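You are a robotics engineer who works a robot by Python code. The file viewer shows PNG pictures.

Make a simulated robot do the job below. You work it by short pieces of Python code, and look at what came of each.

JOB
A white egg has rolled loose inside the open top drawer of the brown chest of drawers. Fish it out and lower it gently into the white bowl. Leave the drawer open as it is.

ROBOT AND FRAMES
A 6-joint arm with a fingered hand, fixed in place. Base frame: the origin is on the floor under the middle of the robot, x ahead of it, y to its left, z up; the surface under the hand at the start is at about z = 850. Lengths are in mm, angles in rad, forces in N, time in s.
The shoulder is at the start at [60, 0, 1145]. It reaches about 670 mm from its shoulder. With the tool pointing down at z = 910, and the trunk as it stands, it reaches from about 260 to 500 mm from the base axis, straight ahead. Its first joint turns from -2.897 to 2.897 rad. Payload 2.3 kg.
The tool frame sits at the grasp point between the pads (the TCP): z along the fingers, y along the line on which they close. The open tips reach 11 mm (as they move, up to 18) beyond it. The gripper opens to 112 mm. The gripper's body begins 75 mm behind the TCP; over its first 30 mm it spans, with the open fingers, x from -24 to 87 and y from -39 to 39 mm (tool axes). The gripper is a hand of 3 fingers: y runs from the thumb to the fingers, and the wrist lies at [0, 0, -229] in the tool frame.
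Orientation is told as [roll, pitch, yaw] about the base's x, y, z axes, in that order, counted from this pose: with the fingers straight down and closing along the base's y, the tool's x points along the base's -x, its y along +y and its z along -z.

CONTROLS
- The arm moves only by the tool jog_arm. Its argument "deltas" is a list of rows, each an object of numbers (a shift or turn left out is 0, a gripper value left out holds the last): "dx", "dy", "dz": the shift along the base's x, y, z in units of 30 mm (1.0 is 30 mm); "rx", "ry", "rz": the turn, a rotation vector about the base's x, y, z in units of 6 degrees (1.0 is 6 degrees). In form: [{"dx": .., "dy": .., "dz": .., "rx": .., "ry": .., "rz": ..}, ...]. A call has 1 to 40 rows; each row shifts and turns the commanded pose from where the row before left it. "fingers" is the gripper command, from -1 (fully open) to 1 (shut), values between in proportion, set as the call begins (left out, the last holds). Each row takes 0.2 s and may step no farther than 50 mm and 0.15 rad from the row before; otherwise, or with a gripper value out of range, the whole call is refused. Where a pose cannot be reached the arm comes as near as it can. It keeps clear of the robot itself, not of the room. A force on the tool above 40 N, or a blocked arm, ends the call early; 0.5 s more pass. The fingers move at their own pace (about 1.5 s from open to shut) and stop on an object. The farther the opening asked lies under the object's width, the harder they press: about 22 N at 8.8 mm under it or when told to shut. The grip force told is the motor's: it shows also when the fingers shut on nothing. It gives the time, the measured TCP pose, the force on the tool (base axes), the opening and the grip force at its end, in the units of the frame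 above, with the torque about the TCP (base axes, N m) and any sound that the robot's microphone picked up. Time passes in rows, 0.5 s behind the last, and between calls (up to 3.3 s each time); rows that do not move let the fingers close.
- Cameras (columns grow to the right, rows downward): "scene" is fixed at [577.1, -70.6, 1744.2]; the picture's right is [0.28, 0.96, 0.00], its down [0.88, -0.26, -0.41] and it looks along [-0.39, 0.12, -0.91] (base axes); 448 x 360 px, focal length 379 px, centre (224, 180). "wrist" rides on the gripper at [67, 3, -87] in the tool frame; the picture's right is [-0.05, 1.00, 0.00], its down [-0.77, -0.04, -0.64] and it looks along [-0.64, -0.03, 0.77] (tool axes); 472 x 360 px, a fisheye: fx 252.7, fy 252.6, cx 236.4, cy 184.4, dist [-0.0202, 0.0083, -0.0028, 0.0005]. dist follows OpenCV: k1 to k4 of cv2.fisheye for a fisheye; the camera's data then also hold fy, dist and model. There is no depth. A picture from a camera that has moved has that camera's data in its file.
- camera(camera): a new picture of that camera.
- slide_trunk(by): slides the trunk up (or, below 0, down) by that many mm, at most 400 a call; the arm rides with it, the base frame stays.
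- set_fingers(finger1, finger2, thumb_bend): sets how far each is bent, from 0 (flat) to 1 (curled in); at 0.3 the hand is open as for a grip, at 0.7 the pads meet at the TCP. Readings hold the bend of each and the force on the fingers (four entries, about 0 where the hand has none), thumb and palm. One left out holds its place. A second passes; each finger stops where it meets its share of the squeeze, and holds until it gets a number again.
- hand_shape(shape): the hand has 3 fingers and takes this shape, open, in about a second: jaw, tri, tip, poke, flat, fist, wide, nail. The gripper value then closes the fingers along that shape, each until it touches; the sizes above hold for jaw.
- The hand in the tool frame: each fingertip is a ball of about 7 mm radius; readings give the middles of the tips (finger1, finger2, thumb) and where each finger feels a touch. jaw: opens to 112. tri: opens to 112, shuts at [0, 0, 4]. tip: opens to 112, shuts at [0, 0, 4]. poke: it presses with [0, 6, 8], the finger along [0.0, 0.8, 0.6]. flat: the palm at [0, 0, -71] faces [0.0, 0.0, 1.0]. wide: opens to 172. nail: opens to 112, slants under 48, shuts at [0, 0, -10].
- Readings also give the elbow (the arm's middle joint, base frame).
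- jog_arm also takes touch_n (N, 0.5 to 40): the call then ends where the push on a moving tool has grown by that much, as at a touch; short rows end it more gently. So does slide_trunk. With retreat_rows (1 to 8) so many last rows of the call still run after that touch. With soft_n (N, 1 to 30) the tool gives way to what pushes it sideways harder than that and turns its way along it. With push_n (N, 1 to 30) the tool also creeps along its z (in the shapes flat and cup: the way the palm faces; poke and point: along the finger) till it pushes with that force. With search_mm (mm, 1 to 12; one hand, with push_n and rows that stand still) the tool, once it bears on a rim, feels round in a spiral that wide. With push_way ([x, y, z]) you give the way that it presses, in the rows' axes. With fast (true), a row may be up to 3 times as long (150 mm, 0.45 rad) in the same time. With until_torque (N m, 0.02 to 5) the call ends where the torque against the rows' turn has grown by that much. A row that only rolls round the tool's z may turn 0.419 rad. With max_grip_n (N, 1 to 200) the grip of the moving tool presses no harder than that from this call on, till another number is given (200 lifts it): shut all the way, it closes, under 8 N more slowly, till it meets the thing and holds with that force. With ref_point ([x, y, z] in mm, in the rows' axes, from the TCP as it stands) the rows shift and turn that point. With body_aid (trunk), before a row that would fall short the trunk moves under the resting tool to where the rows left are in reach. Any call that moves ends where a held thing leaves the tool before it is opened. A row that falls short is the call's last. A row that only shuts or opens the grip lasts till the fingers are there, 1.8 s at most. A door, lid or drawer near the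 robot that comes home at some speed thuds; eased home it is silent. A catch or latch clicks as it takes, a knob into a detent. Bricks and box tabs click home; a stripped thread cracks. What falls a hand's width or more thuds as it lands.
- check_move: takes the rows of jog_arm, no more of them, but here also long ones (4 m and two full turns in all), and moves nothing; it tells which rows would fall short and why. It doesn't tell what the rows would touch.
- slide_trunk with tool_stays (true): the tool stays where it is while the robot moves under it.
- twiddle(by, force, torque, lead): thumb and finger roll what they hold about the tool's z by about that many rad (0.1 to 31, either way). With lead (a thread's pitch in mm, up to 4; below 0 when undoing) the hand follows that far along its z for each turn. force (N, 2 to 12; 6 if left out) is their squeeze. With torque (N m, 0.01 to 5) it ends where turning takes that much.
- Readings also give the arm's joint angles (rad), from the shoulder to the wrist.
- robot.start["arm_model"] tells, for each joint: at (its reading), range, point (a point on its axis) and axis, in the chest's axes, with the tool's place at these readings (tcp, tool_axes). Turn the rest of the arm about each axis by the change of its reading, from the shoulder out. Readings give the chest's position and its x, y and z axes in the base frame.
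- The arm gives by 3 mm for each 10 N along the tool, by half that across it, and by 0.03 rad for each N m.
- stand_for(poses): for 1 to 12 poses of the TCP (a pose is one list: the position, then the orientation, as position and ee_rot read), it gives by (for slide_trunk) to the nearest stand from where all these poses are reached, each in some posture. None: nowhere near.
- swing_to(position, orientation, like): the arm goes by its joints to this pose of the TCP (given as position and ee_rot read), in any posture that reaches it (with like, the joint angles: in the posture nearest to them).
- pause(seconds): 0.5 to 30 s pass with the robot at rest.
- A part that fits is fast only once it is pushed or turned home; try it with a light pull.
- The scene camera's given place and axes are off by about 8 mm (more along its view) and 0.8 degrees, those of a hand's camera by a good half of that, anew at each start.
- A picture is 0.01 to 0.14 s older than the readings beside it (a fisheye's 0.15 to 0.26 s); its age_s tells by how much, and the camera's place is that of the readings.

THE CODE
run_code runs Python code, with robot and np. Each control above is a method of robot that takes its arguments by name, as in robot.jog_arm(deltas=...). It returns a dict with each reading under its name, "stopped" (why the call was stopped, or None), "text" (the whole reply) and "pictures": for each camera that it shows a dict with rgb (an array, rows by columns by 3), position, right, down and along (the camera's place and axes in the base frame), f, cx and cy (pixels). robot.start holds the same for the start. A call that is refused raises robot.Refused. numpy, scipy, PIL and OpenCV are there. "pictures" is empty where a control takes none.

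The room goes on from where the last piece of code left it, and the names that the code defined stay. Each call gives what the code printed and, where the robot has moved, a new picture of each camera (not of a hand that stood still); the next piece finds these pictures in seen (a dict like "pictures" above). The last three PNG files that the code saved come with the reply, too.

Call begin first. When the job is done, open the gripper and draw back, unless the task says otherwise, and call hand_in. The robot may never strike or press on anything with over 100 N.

Request:
begin()

```text
The code runs in /workdir/runs/start0.
t: 0.0
position: [294.9, 47.5, 1157.4]
ee_rot: [-0.002, 0.0, 0.0]
wrist_force: [-0.7, 0.0, 0.0]
moment: [0.01, -0.01, -0.03]
grip_width: 112.0
grip_force: 0.2
shape: jaw
bend: [0.3, 0.3, 0.3]
finger forces: [0.1, 0.0, 0.0, 0.0, 0.0, 0.0]
fingertips: [[10.5, 61.5, 5.0], [-9.6, 61.7, 5.2], [0.1, -63.3, 3.5]]
joint angles: [-0.192, -0.012, 0.0, 1.669, -0.559, 1.792, -1.939]
elbow: [88.1, 5.9, 1373.7]
trunk travel left (down, up): [-500.0, 90.0]
chest position: [-1.4, 2.2, 1146.6]
chest axes: [[1.0, 0.0004, 0.0007], [-0.0004, 1.0, -0.0013], [-0.0007, 0.0013, 1.0]]
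at 0 s; pictures: scene, wrist
```

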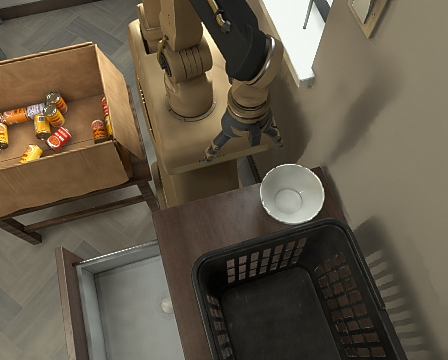

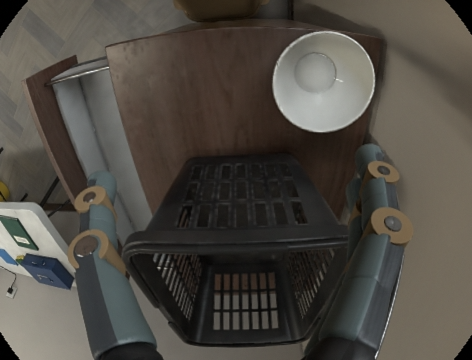

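```python
from PIL import Image
import cv2
s=robot.start
print(s.keys())
for k,v in s['pictures'].items():
    print(k,{a:b for a,b in v.items() if a!='rgb'})
print(s['arm_model'])
def save(p,name,sc=3,box=None):
    im=Image.fromarray(p['rgb'])
    if box: im=im.crop(box)
    im=im.resize((int(im.width*sc),int(im.height*sc)),Image.BICUBIC); im.save(name)
save(s['pictures']['scene'],'a.png')
save(s['pictures']['wrist'],'b.png')
```

```text
dict_keys(['stopped', 'text', 't', 'position', 'ee_rot', 'wrist_force', 'moment', 'grip_width', 'grip_force', 'shape', 'bend', 'finger forces', 'fingertips', 'joint angles', 'elbow', 'trunk travel left (down, up)', 'chest position', 'chest axes', 'pictures', 'arm_model'])
scene {'position': array([ 577.1,  -70.6, 1744.2]), 'right': array([0.2849, 0.9586, 0.    ]), 'down': array([ 0.8754, -0.2602, -0.4073]), 'along': array([-0.3905,  0.116 , -0.9133]), 'f': 379.1, 'cx': 224.0, 'cy': 180.0, 'age_s': 0.035}
wrist {'position': array([ 228.2,   50.5, 1243.8]), 'right': array([ 4.530e-02,  9.989e-01, -3.000e-04]), 'down': array([ 0.7717, -0.0348,  0.635 ]), 'along': array([ 0.6344, -0.0289, -0.7725]), 'f': 252.7, 'cx': 236.4, 'cy': 184.4, 'fy': 252.6, 'dist': array([-0.0202,  0.0083, -0.0028,  0.0005]), 'model': 'fisheye', 'age_s': 0.217}
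{'at': [-0.19199, -0.01292, 0.0, 1.66853, -0.55885, 1.79315, -1.93836], 'range': [[-2.86234, 2.86234], [-1.46608, 2.05949], [0.0, 0.0], [0.03491, 2.56563], [-2.86234, 2.86234], [-2.86234, 2.86234], [-3.00197, 3.00197]], 'point': [[60.7, -1.3, -141.2], [60.8, -1.5, 0.1], [60.0, -1.7, 68.7], [87.5, 3.4, 229.2], [156.2, 16.7, 253.3], [296.6, 44.0, 241.1], [296.6, 44.1, 171.1]], 'axis': [[-0.0007, 0.0013, -1.0], [-0.1908, 0.9816, 0.0014], [0.0, 0.0, 0.0], [-0.1908, 0.9816, 0.0014], [0.978, 0.1902, -0.0852], [0.3106, 0.809, -0.4991], [-0.0007, 0.0016, -1.0]], 'slides': [False, False, False, False, False, False, False], 'tcp': [296.5, 44.4, 12.4], 'tool_axes': [[-1.0, -0.0004, 0.0007], [-0.0004, 1.0, 0.0016], [-0.0007, 0.0016, -1.0]]}
at 0 s; pictures: a.png, b.png
```

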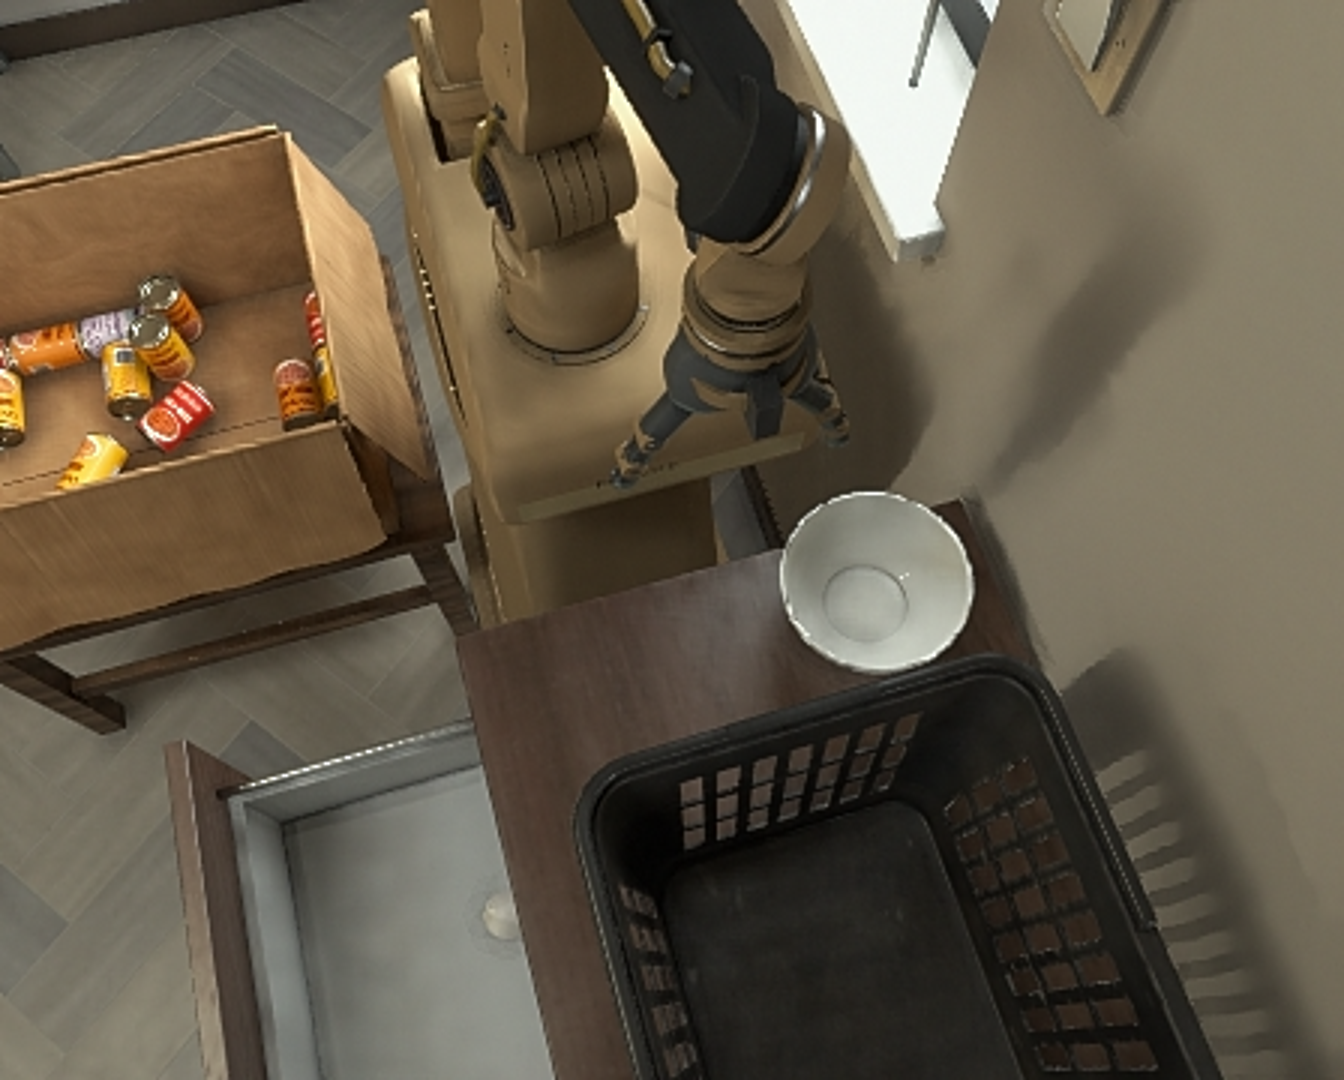

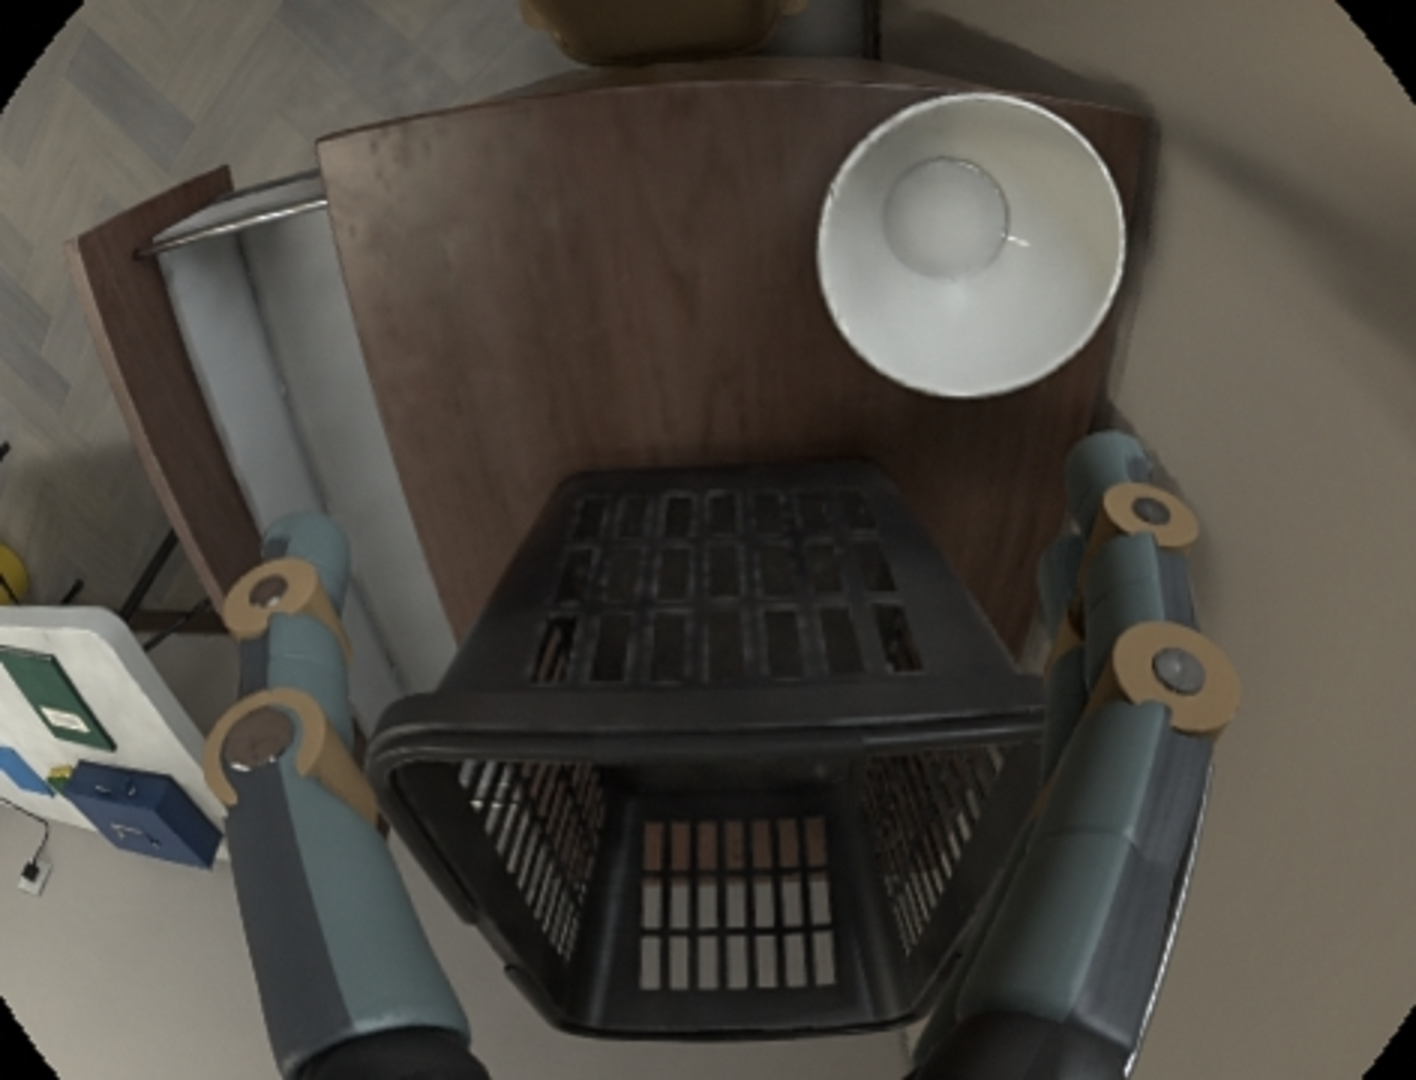

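```python
def ray(p,u,v):
    x=(u-p['cx'])/p['f']; y=(v-p['cy'])/p.get('fy',p['f'])
    if p.get('model')=='fisheye':
        rd=np.hypot(x,y); th=rd; k=p['dist']
        for _ in range(20):
            th=rd/(1+k[0]*th**2+k[1]*th**4+k[2]*th**6+k[3]*th**8)
        s_=np.sin(th)/max(rd,1e-9)
        d=x*s_*p['right']+y*s_*p['down']+np.cos(th)*p['along']
    else:
        d=x*p['right']+y*p['down']+p['along']
    return np.array(p['position'],float),d/np.linalg.norm(d)
def proj(p,X):
    d=np.array(X,float)-p['position']; x,y,z=d@p['right'],d@p['down'],d@p['along']
    if p.get('model')=='fisheye':
        r=np.hypot(x,y); th=np.arctan2(r,z); k=p['dist']
        rd=th*(1+k[0]*th**2+k[1]*th**4+k[2]*th**6+k[3]*th**8)
        return np.array([p['cx']+p['f']*rd*x/r,p['cy']+p['fy']*rd*y/r])
    return np.array([p['cx']+p['f']*x/z,p['cy']+p['f']*y/z])
def onz(p,u,v,z):
    o,d=ray(p,u,v); return o+d*(z-o[2])/d[2]
def tri(*rs):
    A=np.zeros((3,3));b=np.zeros(3)
    for o,d in rs:
        M=np.eye(3)-np.outer(d,d);A+=M;b+=M@o
    X=np.linalg.solve(A,b)
    return X.round(1),[round(float(np.linalg.norm(np.cross(X-o,d))),1) for o,d in rs]
np.set_printoptions(suppress=True,precision=3)
S0=s['pictures']['scene'];W0=s['pictures']['wrist']
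def r3(p,u,v,sc=3): return ray(p,(u+.5)/sc-.5,(v+.5)/sc-.5)
for n,a,b in [('top front corner',(457,638),(318,142)),('top back corner',(962,498),(1148,118)),('drawer front top outer',(166,745),(66,243)),('drawer front top inner',(186,741),(78,238)),('drawer side top at front',(222,795),(140,253)),('drawer floor corner',(284,822),(240,232)),('bowl rim c',(877,581),(972,243)),('bowl bottom',(865,602),(946,217)),('basket corner',(590,790),(378,745))]:
    print(n,tri(r3(S0,*a),r3(W0,*b)))
for z in (700,720,740,760): print(z,onz(S0,168,305,z))
for a in [(457,638),(555,1079),(962,498)]: print(onz(S0,a[0]/3,a[1]/3,850))
save(S0,'a.png',10,(130,270,210,340))
```

```text
top front corner (array([ 247.2, -146.7,  888.7]), [5.0, 5.0])
top back corner (array([248.2, 271.9, 892.7]), [7.8, 7.8])
drawer front top outer (array([ 257. , -390.7,  849.8]), [7.3, 7.3])
drawer front top inner (array([ 257.6, -375.4,  850.3]), [6.4, 6.4])
drawer side top at front (array([ 291.6, -370.6,  796.2]), [6.1, 6.1])
drawer floor corner (array([ 309.4, -343. ,  707.6]), [13.2, 13.2])
bowl rim c (array([312.3, 162.5, 944.4]), [7.0, 7.0])
bowl bottom (array([311.8, 161.5, 902.2]), [5.3, 5.3])
basket corner (array([ 434.5,  -78.4, 1095.2]), [0.8, 0.8])
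700 [ 433.626 -181.637  700.   ]
720 [ 436.374 -179.51   720.   ]
740 [ 439.122 -177.383  740.   ]
760 [ 441.87  -175.256  760.   ]
[ 229.256 -153.231  850.   ]
[ 573.114 -156.221  850.   ]
[228.501 297.77  850.   ]
at 0 s; pictures: a.png
```

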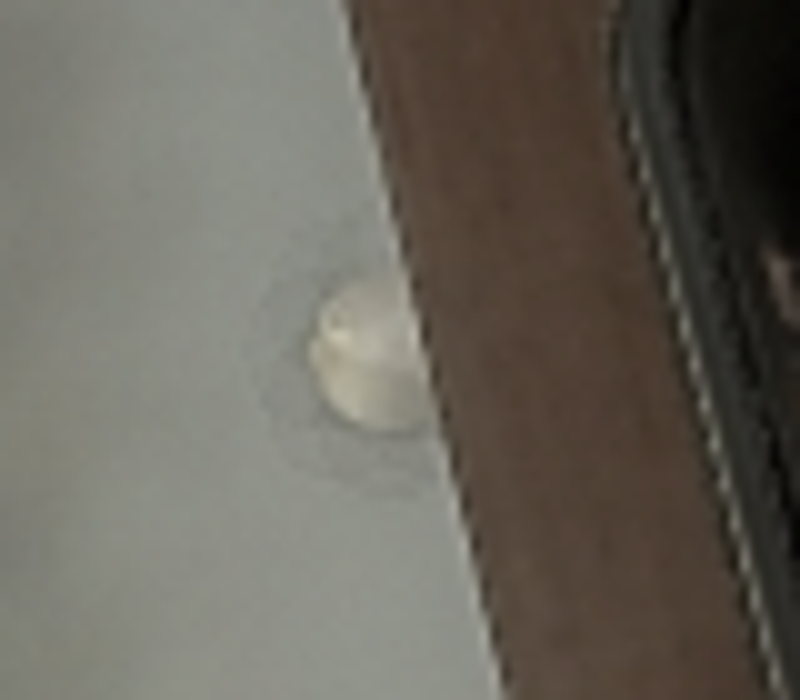

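```python
from scipy.spatial.transform import Rotation as Rot
R0=np.diag([-1.,1,-1])
def Rof(e): return Rot.from_euler('xyz',e).as_matrix()
last=s
def rows_to(pos,rot=None,step=25,rstep=0.1,frm=None):
    f=frm or last
    dp=np.array(pos,float)-np.array(f['position'])
    rv=np.zeros(3) if rot is None else Rot.from_matrix(Rof(rot)@Rof(f['ee_rot']).T).as_rotvec()
    n=int(max(1,np.ceil(np.linalg.norm(dp)/step),np.ceil(np.linalg.norm(rv)/rstep)))
    d=dp/n/30; r=np.degrees(rv)/n/6
    return [dict(dx=d[0],dy=d[1],dz=d[2],rx=r[0],ry=r[1],rz=r[2]) for _ in range(n)]
def show(r):
    for k in ['stopped','t','position','ee_rot','wrist_force','moment','grip_width','grip_force','finger forces','fingertips','joint angles','elbow','trunk travel left (down, up)']:
        if k in r: print(k,r[k],end='; ')
    print()
def go(pos,rot=None,step=25,rstep=0.1,**kw):
    global last
    last=robot.jog_arm(deltas=rows_to(pos,rot,step,rstep),**kw); print(last['text']); return last
print(robot.check_move(deltas=rows_to([340,-260,1157],[0,0,np.pi/2]))['text'])
for roll in (0,0.2,0.4):
    e=Rot.from_matrix(Rot.from_rotvec([roll,0,0]).as_matrix()@Rof([0,0,np.pi/2])).as_euler('xyz')
    print(e,robot.stand_for(poses=[[436,-180,720,*e],[436,-240,950,*e]])['text'])
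```

```text
would fall short: row 7, 8, 9, 10, 11, 12, 13, 14, 15, 16 (row 7: joint 6 at its end (1 is at the shoulder); short by 17.0 mm and 0.087 rad; the last pose is in reach with the trunk moved by 50.0 mm; with body_aid the robot looks for a place from which the rows are in reach)
fingertips at the last pose, as now bent (base frame): [[278.0, -271.0, 1153.0], [278.0, -251.0, 1153.0], [403.0, -261.0, 1153.0]]
[0.    0.    1.571] by: None
[ 0.    -0.2    1.571] by: None
[ 0.    -0.4    1.571] by: None
at 0 s; pictures: scene, wrist
```

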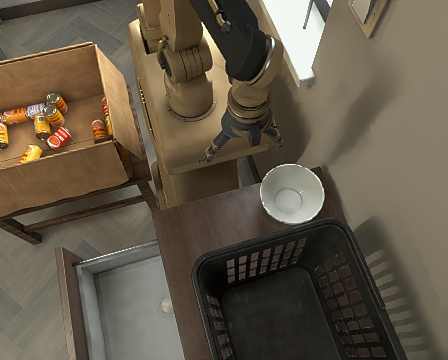

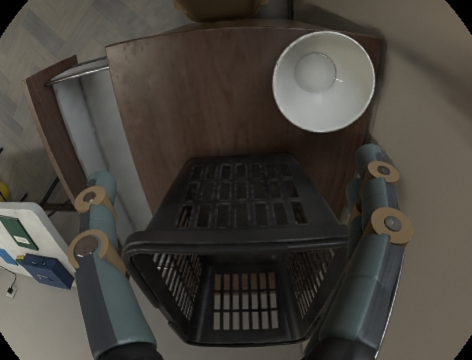

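```python
from scipy.optimize import least_squares
am=s['arm_model']
Q0=np.array(am['at']);PT=np.array(am['point']);AX=np.array(am['axis']);RG=np.array(am['range'])
CP=np.array(s['chest position']);CA=np.array(s['chest axes']).T
def fk(q,trunk=0):
    R=np.eye(3);t=np.zeros(3);pts=[]
    for i in range(7):
        pts.append(R@PT[i]+t)
        if i==2: continue
        Ri=Rot.from_rotvec(AX[i]/np.linalg.norm(AX[i])*(q[i]-Q0[i])).as_matrix()
        t=R@(PT[i]-Ri@PT[i])+t; R=R@Ri
    f=lambda p: CA@p+CP+[0,0,trunk]
    return f(R@np.array(am['tcp'])+t), CA@R@np.array(am['tool_axes']).T, [f(p) for p in pts]
print(fk(Q0))
idx=[0,1,3,4,5,6]
def ik(pos,e,trunk=0,q0=None):
    Rt=Rof(e)@R0
    q0=np.array(Q0 if q0 is None else q0)
    def res(x):
        q=np.zeros(7);q[idx]=x
        p,R,_=fk(q,trunk)
        return np.r_[p-pos,200*Rot.from_matrix(R@Rt.T).as_rotvec()]
    r=least_squares(res,np.clip(q0[idx],RG[idx,0]+1e-3,RG[idx,1]-1e-3),bounds=(RG[idx,0],RG[idx,1]))
    q=np.zeros(7);q[idx]=r.x
    return q,round(float(np.linalg.norm(r.fun)),1)
for q4 in (0.035,0.2,0.4,0.6,1):
    q=Q0.copy();q[3]=q4;p=fk(q)[2];print(q4,np.linalg.norm(p[5]-p[1]))
for yaw in (0,0.8,1.571,-0.8,-1.571,3.14):
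  for tr in (-100,-200):
    print(yaw,tr,ik(np.array([436,-180,720]),[0,0,yaw],tr), robot.stand_for(poses=[[436,-180,720,0,0,yaw]])['text'])
```

```text
(array([ 295.074,   46.735, 1159.15 ]), array([[-1.   , -0.001, -0.   ],
       [-0.001,  1.   ,  0.   ],
       [ 0.   ,  0.   , -1.   ]]), [array([  59.399,    0.741, 1005.444]), array([  59.401,    0.724, 1146.745]), array([  58.553,    0.613, 1215.344]), array([  85.938,    5.933, 1375.857]), array([ 154.616,   19.292, 1399.988]), array([ 295.014,   46.632, 1387.85 ]), array([ 295.063,   46.641, 1317.85 ])])
0.035 440.9448497506812
0.2 443.7572850433594
0.4 443.12526270481214
0.6 438.07251564870694
1 414.9516584129507
0 -100 (array([ 0.448,  1.421,  0.   ,  0.793, -0.293,  1.086, -2.311]), 0.0) by: -200.0
0 -200 (array([ 0.448,  1.103,  0.   ,  0.964, -0.351,  1.264, -2.369]), 0.0) by: -200.0
0.8 -100 (array([ 0.425,  1.364,  0.   ,  0.922, -0.301,  0.969, -3.002]), 9.9) by: -200.0
0.8 -200 (array([ 0.41 ,  1.03 ,  0.   ,  1.131, -0.361,  1.101, -3.002]), 16.6) by: -200.0
1.571 -100 (array([ 0.34 ,  1.173,  0.   ,  1.483, -0.653,  0.367, -3.002]), 59.2) by: -200.0
1.571 -200 (array([ 0.303,  0.84 ,  0.   ,  1.682, -0.674,  0.491, -3.002]), 73.4) by: -200.0
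-0.8 -100 (array([ 0.448,  1.42 ,  0.   ,  0.794, -0.293,  1.086, -1.511]), 0.0) by: -200.0
-0.8 -200 (array([ 0.448,  1.103,  0.   ,  0.965, -0.351,  1.263, -1.569]), 0.0) by: -200.0
-1.571 -100 (array([ 0.448,  1.42 ,  0.   ,  0.794, -0.293,  1.085, -0.74 ]), 0.0) by: -200.0
-1.571 -200 (array([ 0.448,  1.103,  0.   ,  0.965, -0.351,  1.263, -0.798]), 0.0) by: -200.0
3.14 -100 (array([ 0.448,  1.421,  0.   ,  0.792, -2.848, -1.087, -1.723]), 0.0) by: -200.0
3.14 -200 (array([ 0.448,  1.104,  0.   ,  0.963, -2.79 , -1.265, -1.665]), 0.0) by: -200.0
at 0 s; pictures: scene, wrist
```

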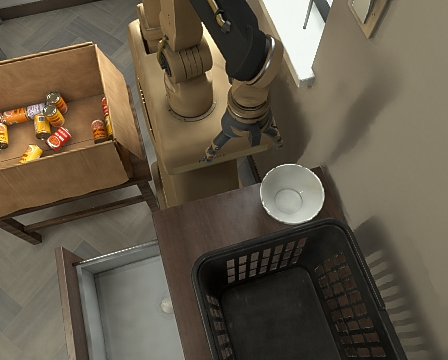

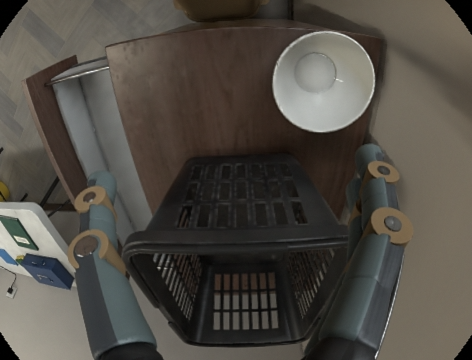

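```python
rw=rows_to([320,-220,1140],[0,0,0])
print(robot.check_move(deltas=rw)['text'])
go([320,-220,1140],[0,0,0])
W1=robot.camera(camera='wrist')['pictures']['wrist']
save(W1,'a.png')
```

```text
every row is in reach
fingertips at the last pose, as now bent (base frame): [[311.0, -159.0, 1135.0], [331.0, -159.0, 1135.0], [321.0, -284.0, 1136.0]]
t: 3.3
position: [321.2, -223.6, 1139.4]
ee_rot: [-0.002, -0.001, 0.0]
wrist_force: [0.2, 0.2, 0.1]
moment: [-0.01, 0.02, 0.02]
grip_width: 112.0
grip_force: 0.0
shape: jaw
bend: [0.3, 0.3, 0.3]
finger forces: [0.1, 0.0, 0.0, 0.1, 0.0, 0.0]
fingertips: [[10.5, 61.5, 5.0], [-9.6, 61.7, 5.2], [0.1, -63.3, 3.5]]
joint angles: [0.707, 0.482, 0.0, 1.07, -0.628, 1.936, -2.906]
elbow: [161.6, -85.3, 1334.0]
joints allow a turn about the tool's z of: [5.934, 0.0]
trunk travel left (down, up): [-500.0, 90.0]
chest position: [-0.9, 1.3, 1144.6]
chest axes: [[1.0, 0.0, 0.0005], [0.0, 1.0, -0.0005], [-0.0005, 0.0005, 1.0]]
at 3 s; pictures: scene, wrist, a.png
```

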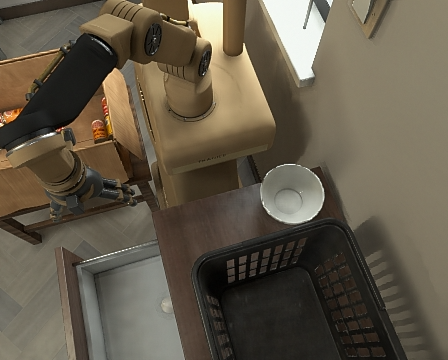

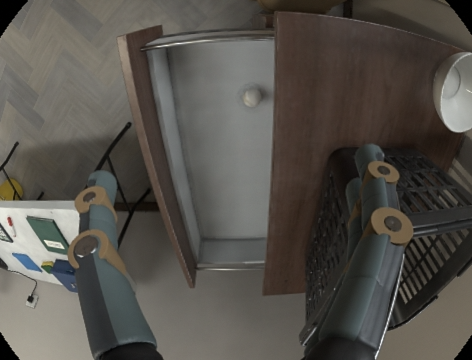

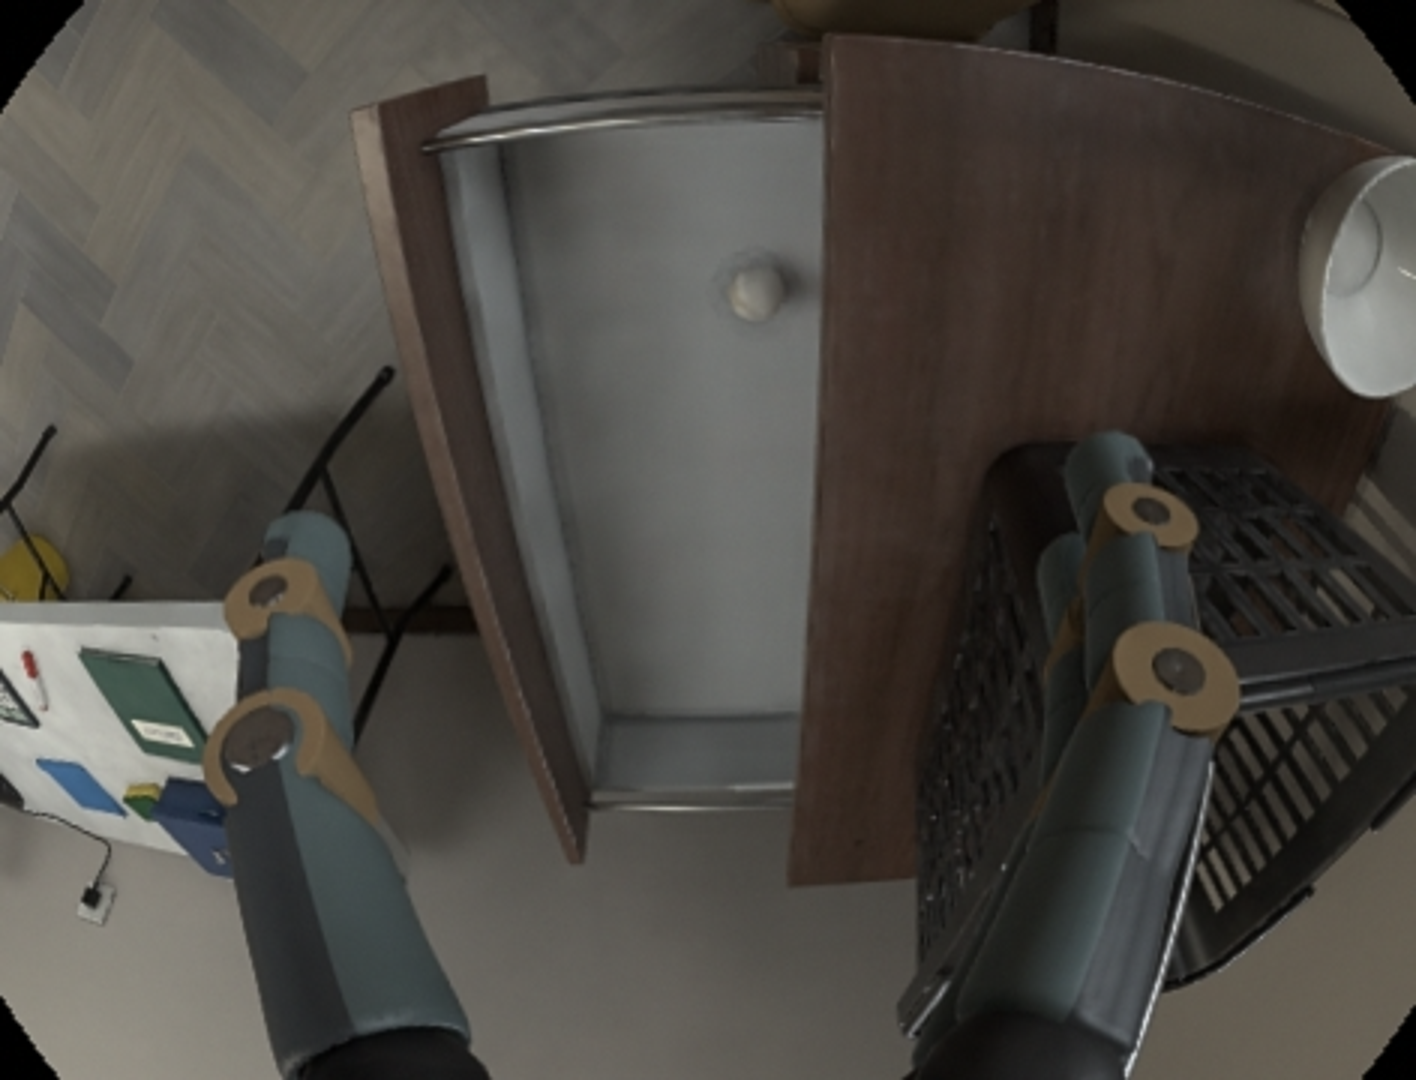

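```python
for n,a,b in [('top front corner',(318,142),(827,35)),('drawer front top outer',(66,243),(352,111)),('drawer front top inner',(78,238),(378,106)),('drawer side top at front',(140,253),(425,150)),('bowl bottom',(946,217),(1350,245))]:
    print(n,tri(r3(W0,*a),r3(W1,*b)))
print('egg',tri(r3(W1,757,292),ray(S0,168.5,305)))
save(W1,'c.png',10,(220,65,290,125))
views=[(W0,s),(W1,last)]
def snap():
    r=robot.camera(camera='wrist'); p=r['pictures']['wrist']; views.append((p,last)); return p
import io,contextlib
def gq(*a,**k):
    with contextlib.redirect_stdout(io.StringIO()): go(*a,**k)
    show(last); return last
gq([320,-230,1100],[0,0,-np.pi/2]); robot.pause(seconds=0.5); W2=snap()
gq([320,-230,1100],[0,0,-np.pi+0.001]); robot.pause(seconds=0.5); W3=snap()
save(W2,'a.png');save(W3,'b.png')
```

```text
top front corner (array([ 254. , -167.4,  842.8]), [0.6, 0.6])
drawer front top outer (array([ 266.3, -420.9,  816. ]), [1.2, 1.2])
drawer front top inner (array([ 266.6, -403.6,  818. ]), [1.6, 1.6])
drawer side top at front (array([ 304.4, -405.4,  752.6]), [2.1, 2.1])
bowl bottom (array([323.2, 168.4, 862.4]), [1.8, 1.8])
egg (array([ 437.8, -188.9,  708.1]), [9.7, 9.7])
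stopped None; t 7.0; position [319.2, -227.3, 1100.3]; ee_rot [0.001, -0.003, -1.565]; wrist_force [0.2, 0.5, -0.5]; moment [-0.01, 0.0, 0.02]; grip_width 112.0; grip_force 0.0; finger forces [0.0, 0.0, 0.0, 0.1, 0.0, 0.0]; fingertips [[10.5, 61.5, 5.0], [-9.6, 61.7, 5.2], [0.1, -63.3, 3.5]]; joint angles [0.717, 0.48, 0.0, 1.257, -0.51, 1.682, -1.232]; elbow [161.9, -86.0, 1337.8]; trunk travel left (down, up) [-500.0, 90.0]; 
stopped None; t 11.0; position [322.1, -231.4, 1099.4]; ee_rot [0.008, 0.006, 3.139]; wrist_force [-0.5, -0.7, -0.1]; moment [0.02, 0.0, 0.02]; grip_width 112.0; grip_force 0.0; finger forces [0.0, 0.1, 0.1, 0.0, 0.0, 0.0]; fingertips [[10.5, 61.5, 5.0], [-9.6, 61.7, 5.2], [0.1, -63.3, 3.5]]; joint angles [0.723, 0.497, 0.0, 1.23, -0.511, 1.686, 0.34]; elbow [161.5, -89.3, 1335.3]; trunk travel left (down, up) [-500.0, 90.0];
at 12 s; pictures: scene, wrist, c.png, a.png, b.png
```

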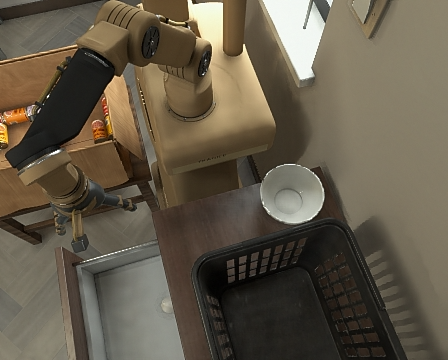

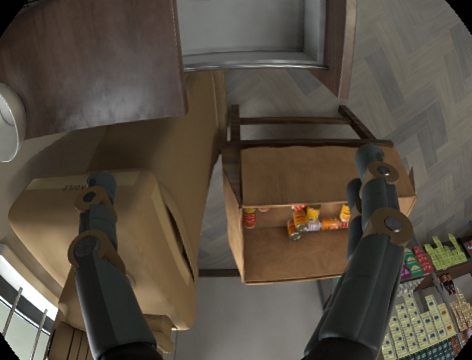

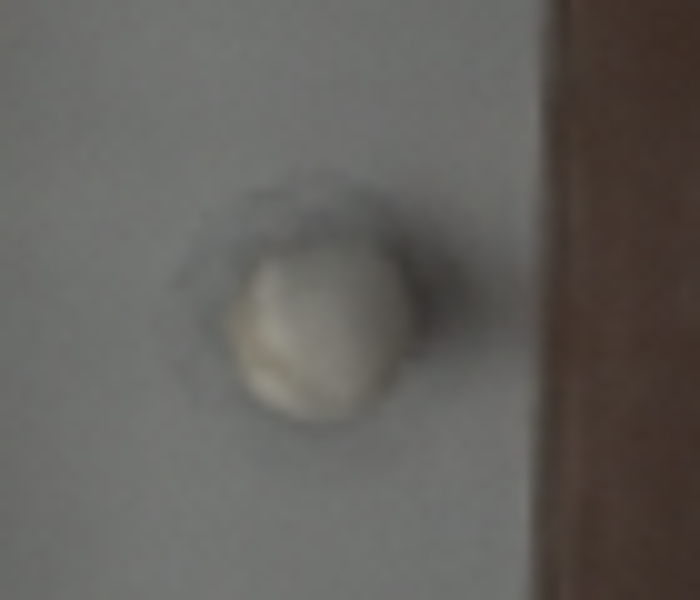

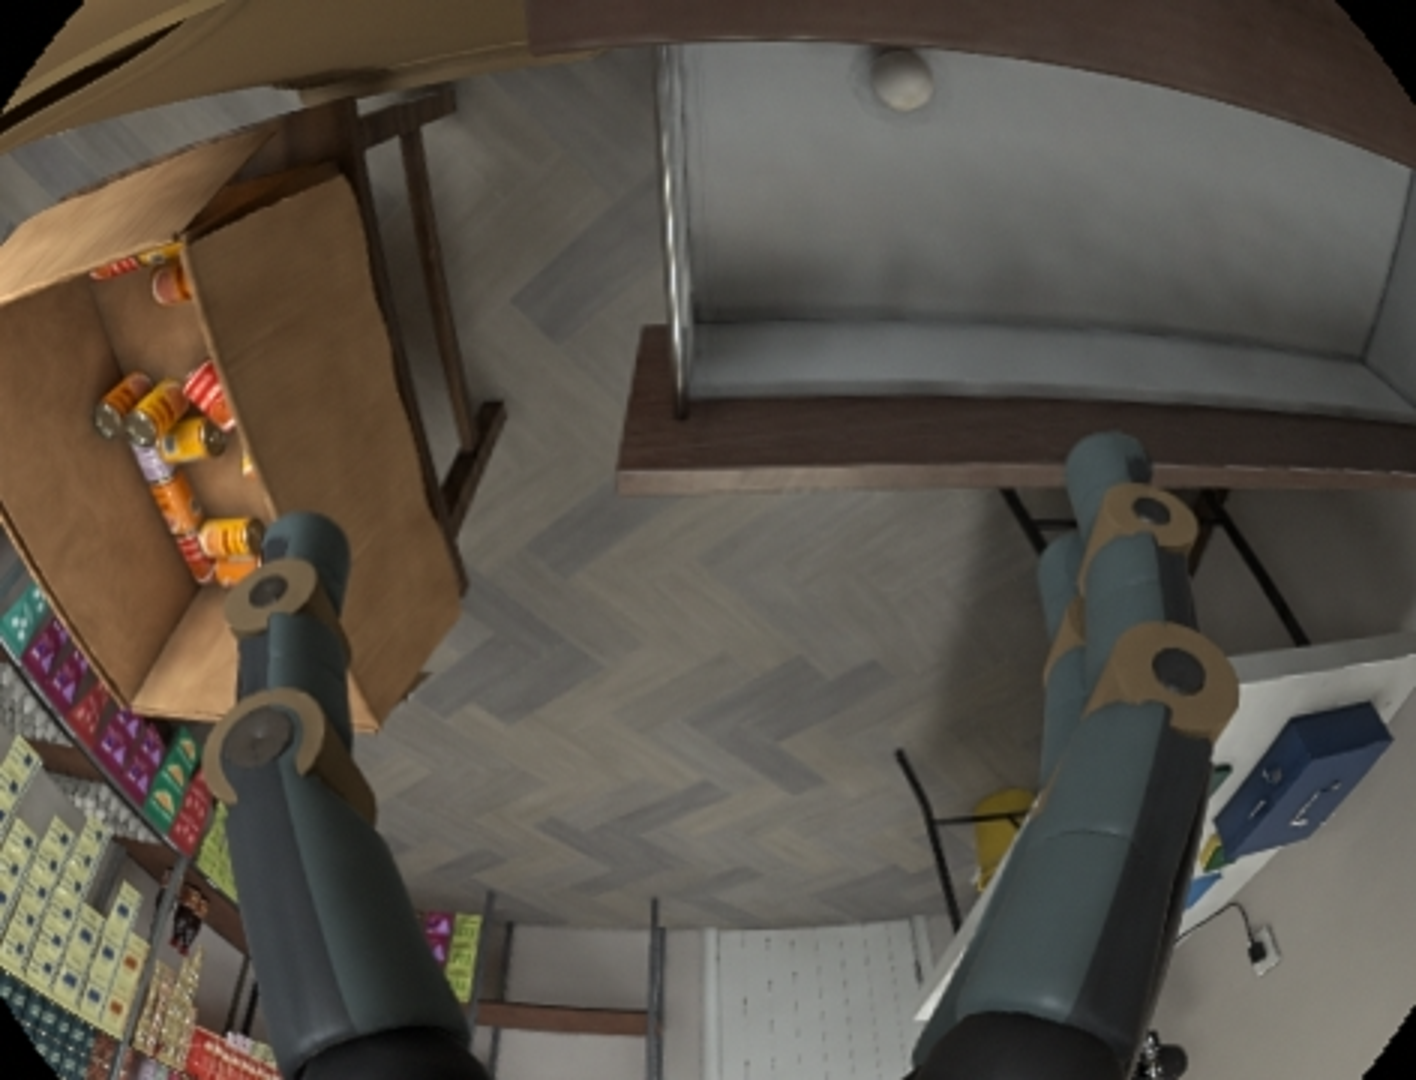

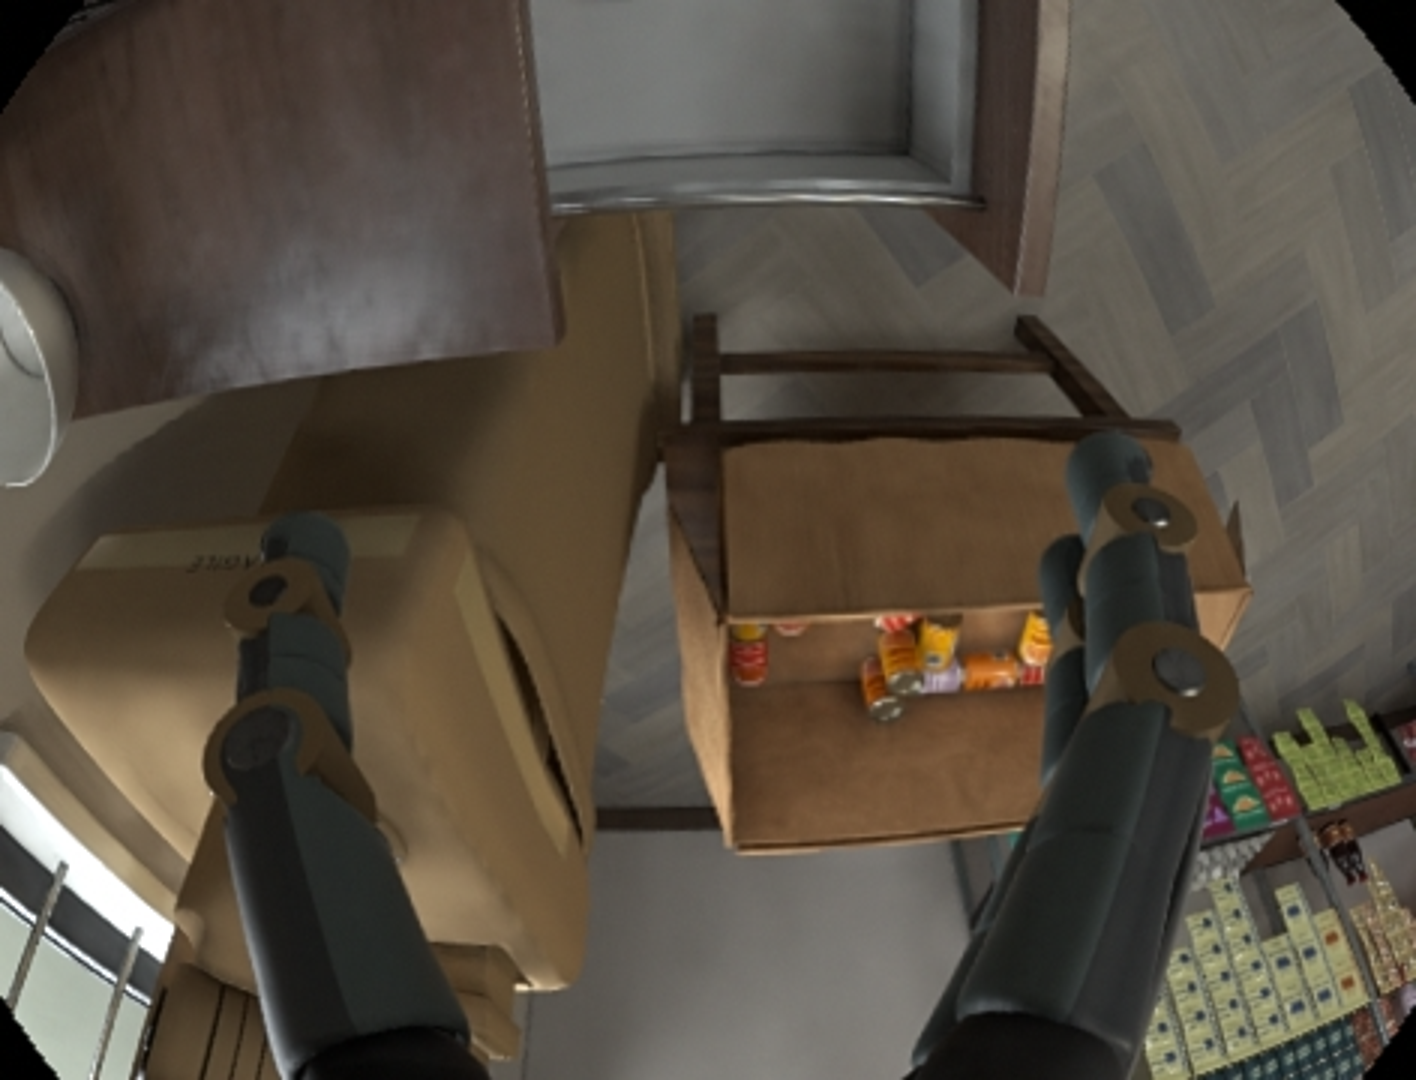

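```python
gq([335,-250,1080],[0,0,np.pi/2]); robot.pause(seconds=0.5); W4=snap()
save(W4,'a.png')
gq([380,-250,990],[0,0,np.pi/2]); robot.pause(seconds=0.5); W5=snap()
save(W5,'b.png')
```

```text
stopped None; t 15.4; position [334.8, -250.6, 1080.7]; ee_rot [-0.011, 0.002, 1.572]; wrist_force [0.4, 1.3, 0.1]; moment [0.0, -0.01, -0.02]; grip_width 112.0; grip_force 0.0; finger forces [0.1, 0.1, 0.1, 0.1, 0.0, 0.0]; fingertips [[10.5, 61.5, 5.0], [-9.6, 61.7, 5.2], [0.1, -63.3, 3.5]]; joint angles [0.745, 0.621, 0.0, 1.108, -0.504, 1.684, 1.885]; elbow [175.3, -106.8, 1316.0]; trunk travel left (down, up) [-500.0, 90.0]; 
stopped None; t 17.9; position [377.6, -248.3, 991.4]; ee_rot [0.001, -0.001, 1.573]; wrist_force [-0.6, 0.1, 0.2]; moment [-0.01, 0.02, -0.04]; grip_width 112.0; grip_force 0.0; finger forces [0.0, 0.1, 0.0, 0.0, 0.0, 0.0]; fingertips [[10.5, 61.5, 5.0], [-9.6, 61.7, 5.2], [0.1, -63.3, 3.5]]; joint angles [0.667, 0.885, 0.0, 1.045, -0.414, 1.442, 2.059]; elbow [212.2, -118.9, 1267.7]; trunk travel left (down, up) [-500.0, 90.0];
at 18 s; pictures: scene, wrist, a.png, b.png
```

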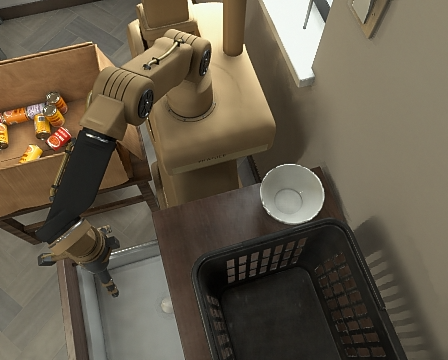

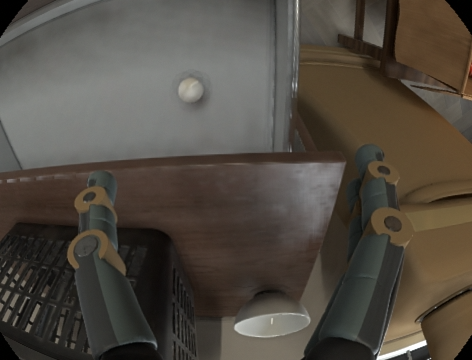

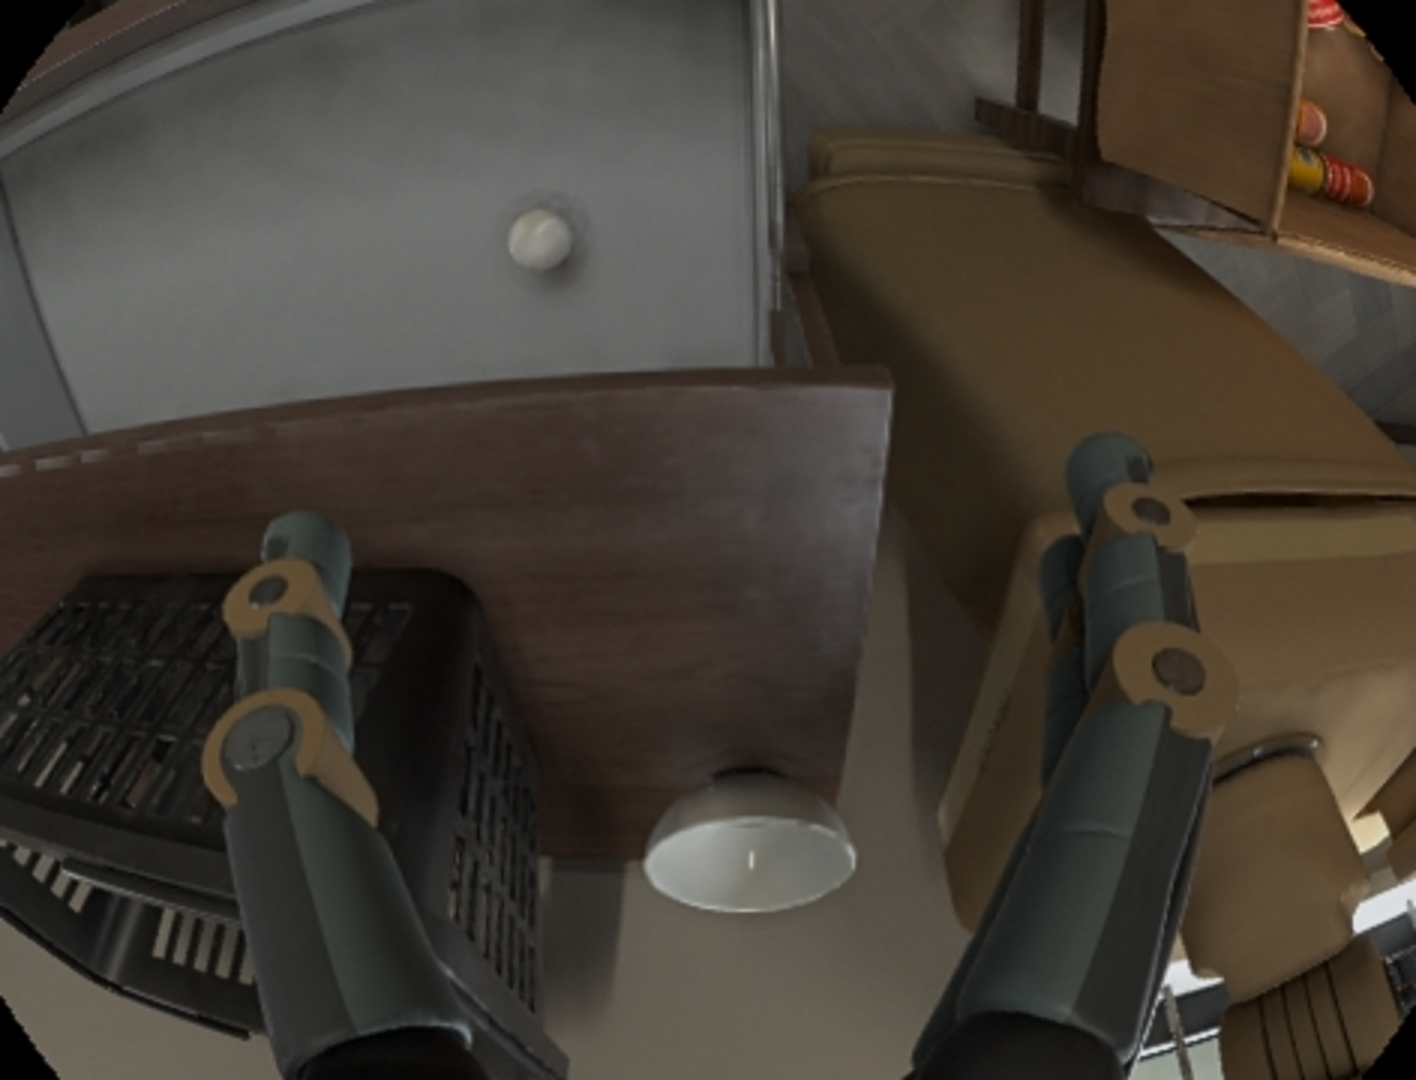

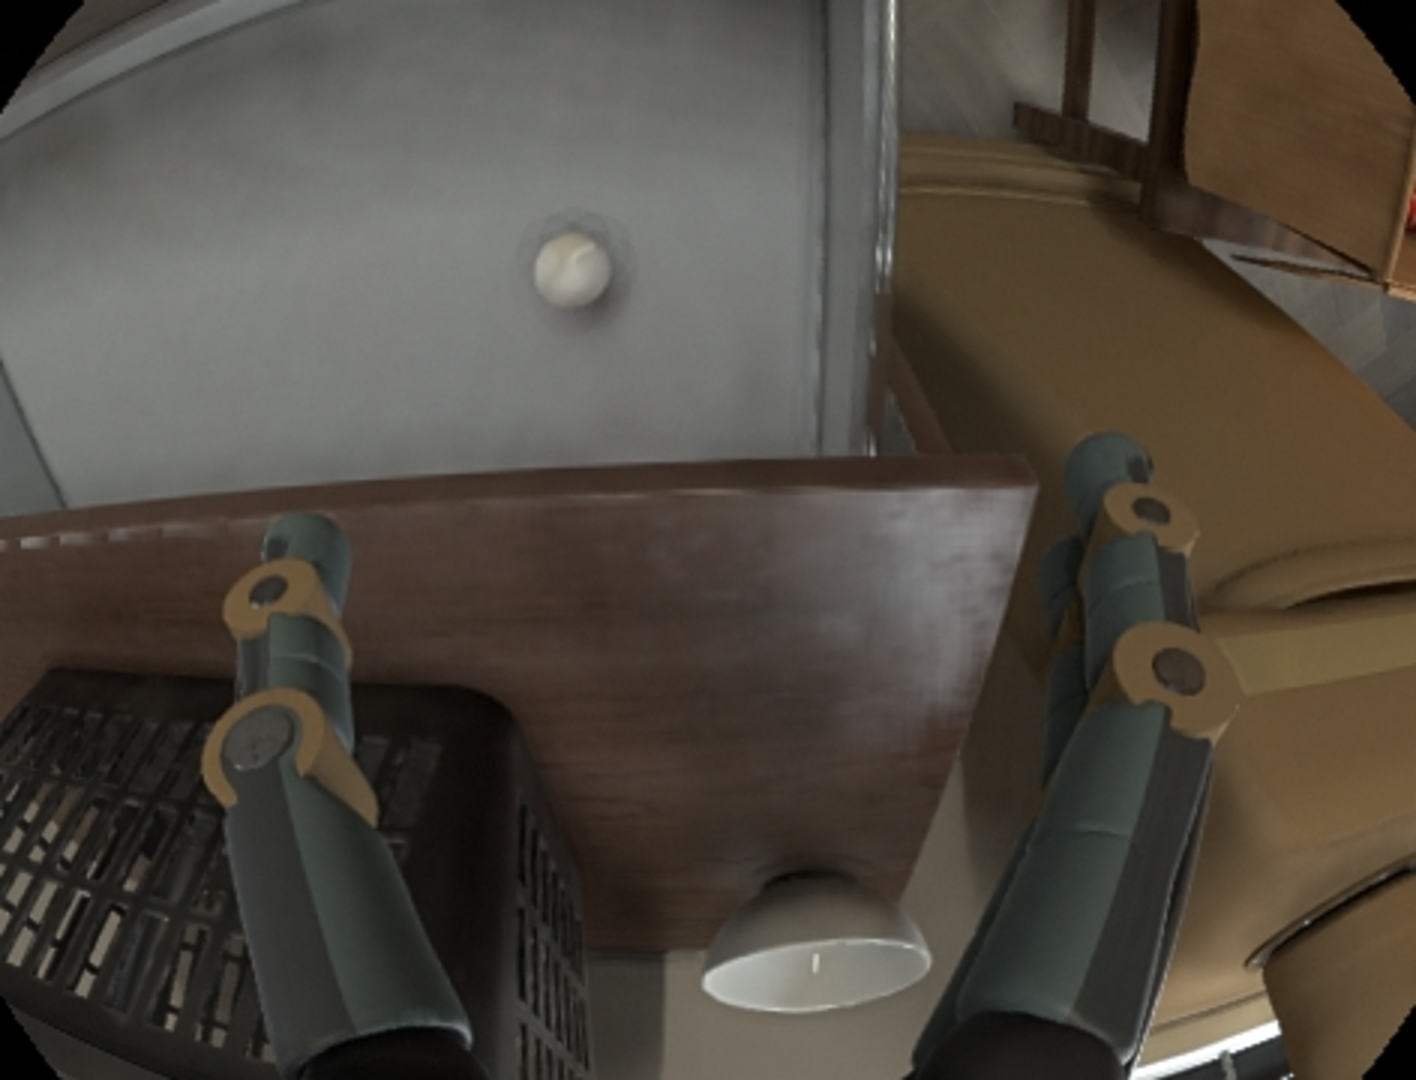

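```python
cams={'S':S0,'0':W0,'1':W1,'2':W2,'3':W3,'4':W4,'5':W5}
obs={
'corner':{'S':(457,638),'0':(318,142),'1':(829,35),'2':(531,54),'3':(556,346),'4':(891,389),'5':(1037,487)},
'backcorner':{'S':(962,498),'0':(1148,118)},
'dfo':{'S':(166,745),'0':(66,243),'1':(352,111),'2':(617,492),'3':(1045,296)},
'dfi':{'S':(186,741),'0':(78,238),'1':(378,106),'2':(618,471),'3':(1015,295)},
'rail':{'S':(220,795),'0':(136,254),'1':(424,150),'2':(682,417),'3':(984,204)},
'floorcorner':{'S':(284,822),'2':(697,320),'3':(909,154)},
'egg':{'1':(756,292),'2':(902,81),'4':(540,240),'5':(573,270)},
'bowlbottom':{'S':(865,602),'0':(946,217)},
'boxcorner':{'S':(340,422),'2':(181,238),'3':(724,621),'4':(1275,236),'5':(1387,287)},
'foot':{'2':(455,88),'3':(697,316),'4':(976,100),'5':(1014,104)},
}
def corr(p,x):
    B=np.array([p['right'],p['down'],p['along']]).T
    B2=B@Rot.from_rotvec(x[3:6]).as_matrix()
    q=dict(p);q['position']=p['position']+B@x[:3];q['right'],q['down'],q['along']=B2.T
    return q
def px(a): return (np.array(a)+.5)/3-.5
def BA(verbose=True):
    names=list(obs)
    X0=np.concatenate([tri(*[r3(cams[c],*uv) for c,uv in obs[n].items()])[0] for n in names])
    def res(x):
        cc={c:corr(p,x[6:12] if c=='S' else x[:6]) for c,p in cams.items()}
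        r=[x[:3]/3,x[3:6]/0.006,x[6:9]/6,x[9:12]/0.01]
        for i,n in enumerate(names):
            for c,uv in obs[n].items(): r.append((proj(cc[c],x[12+3*i:15+3*i])-px(uv))/0.7)
        return np.concatenate(r)
    r=least_squares(res,np.r_[np.zeros(12),X0],loss='soft_l1',x_scale='jac')
    x=r.x;print(x[:6],x[6:12],np.sqrt(np.mean(r.fun**2)))
    for i,n in enumerate(names):
        print(n,x[12+3*i:15+3*i].round(1),{c:(proj(corr(cams[c],x[6:12] if c=='S' else x[:6]),x[12+3*i:15+3*i])-px(uv)).round(1).tolist() for c,uv in obs[n].items()})
    return x[:6],x[6:12]
xw,xs=BA()
save(W5,'a.png',10,(160,60,225,120))
```

```text
[ 4.721 -3.313 -0.665 -0.003  0.002 -0.004] [-0.922  2.187 -9.308 -0.021  0.003 -0.002] 1.0394417794017208
corner [ 251.9 -159.6  850.7] {'S': [-0.2, -0.2], '0': [-0.8, 0.1], '1': [2.7, -0.4], '2': [-0.4, -0.3], '3': [0.3, 0.6], '4': [-0.8, -1.0], '5': [-1.9, 0.1]}
backcorner [250.8 292.7 849.1] {'S': [0.2, -0.2], '0': [-0.2, 0.1]}
dfo [ 264.8 -412.9  819.5] {'S': [-0.2, 0.5], '0': [-0.3, -0.0], '1': [0.5, -1.1], '2': [0.8, 0.5], '3': [-0.3, 0.1]}
dfi [ 265.8 -395.4  821.7] {'S': [-0.0, 0.0], '0': [-0.1, 0.5], '1': [0.7, -0.9], '2': [-0.1, 0.0], '3': [0.6, -0.3]}
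rail [ 301.9 -393.3  765.2] {'S': [-0.2, -0.0], '0': [0.1, 0.5], '1': [1.2, -1.4], '2': [0.2, 0.1], '3': [0.5, 0.0]}
floorcorner [ 309.6 -378.3  638.4] {'S': [0.1, 0.1], '2': [-0.1, 0.2], '3': [-0.1, -0.0]}
egg [ 451.4 -189.8  670.5] {'1': [1.1, -0.5], '2': [-0.3, 0.7], '4': [-0.2, -0.3], '5': [-0.4, 0.2]}
bowlbottom [320.3 174.4 856.5] {'S': [-0.1, 0.1], '0': [0.1, 0.0]}
boxcorner [ -48.3 -232.3  733.9] {'S': [1.0, -0.1], '2': [-0.3, 0.9], '3': [-0.1, 0.5], '4': [-0.9, -0.4], '5': [-0.2, 0.1]}
foot [-140.3 -212.  -222.9] {'2': [-0.6, 0.2], '3': [3.1, -1.6], '4': [1.3, 0.5], '5': [-1.3, 0.5]}
at 18 s; pictures: a.png
```

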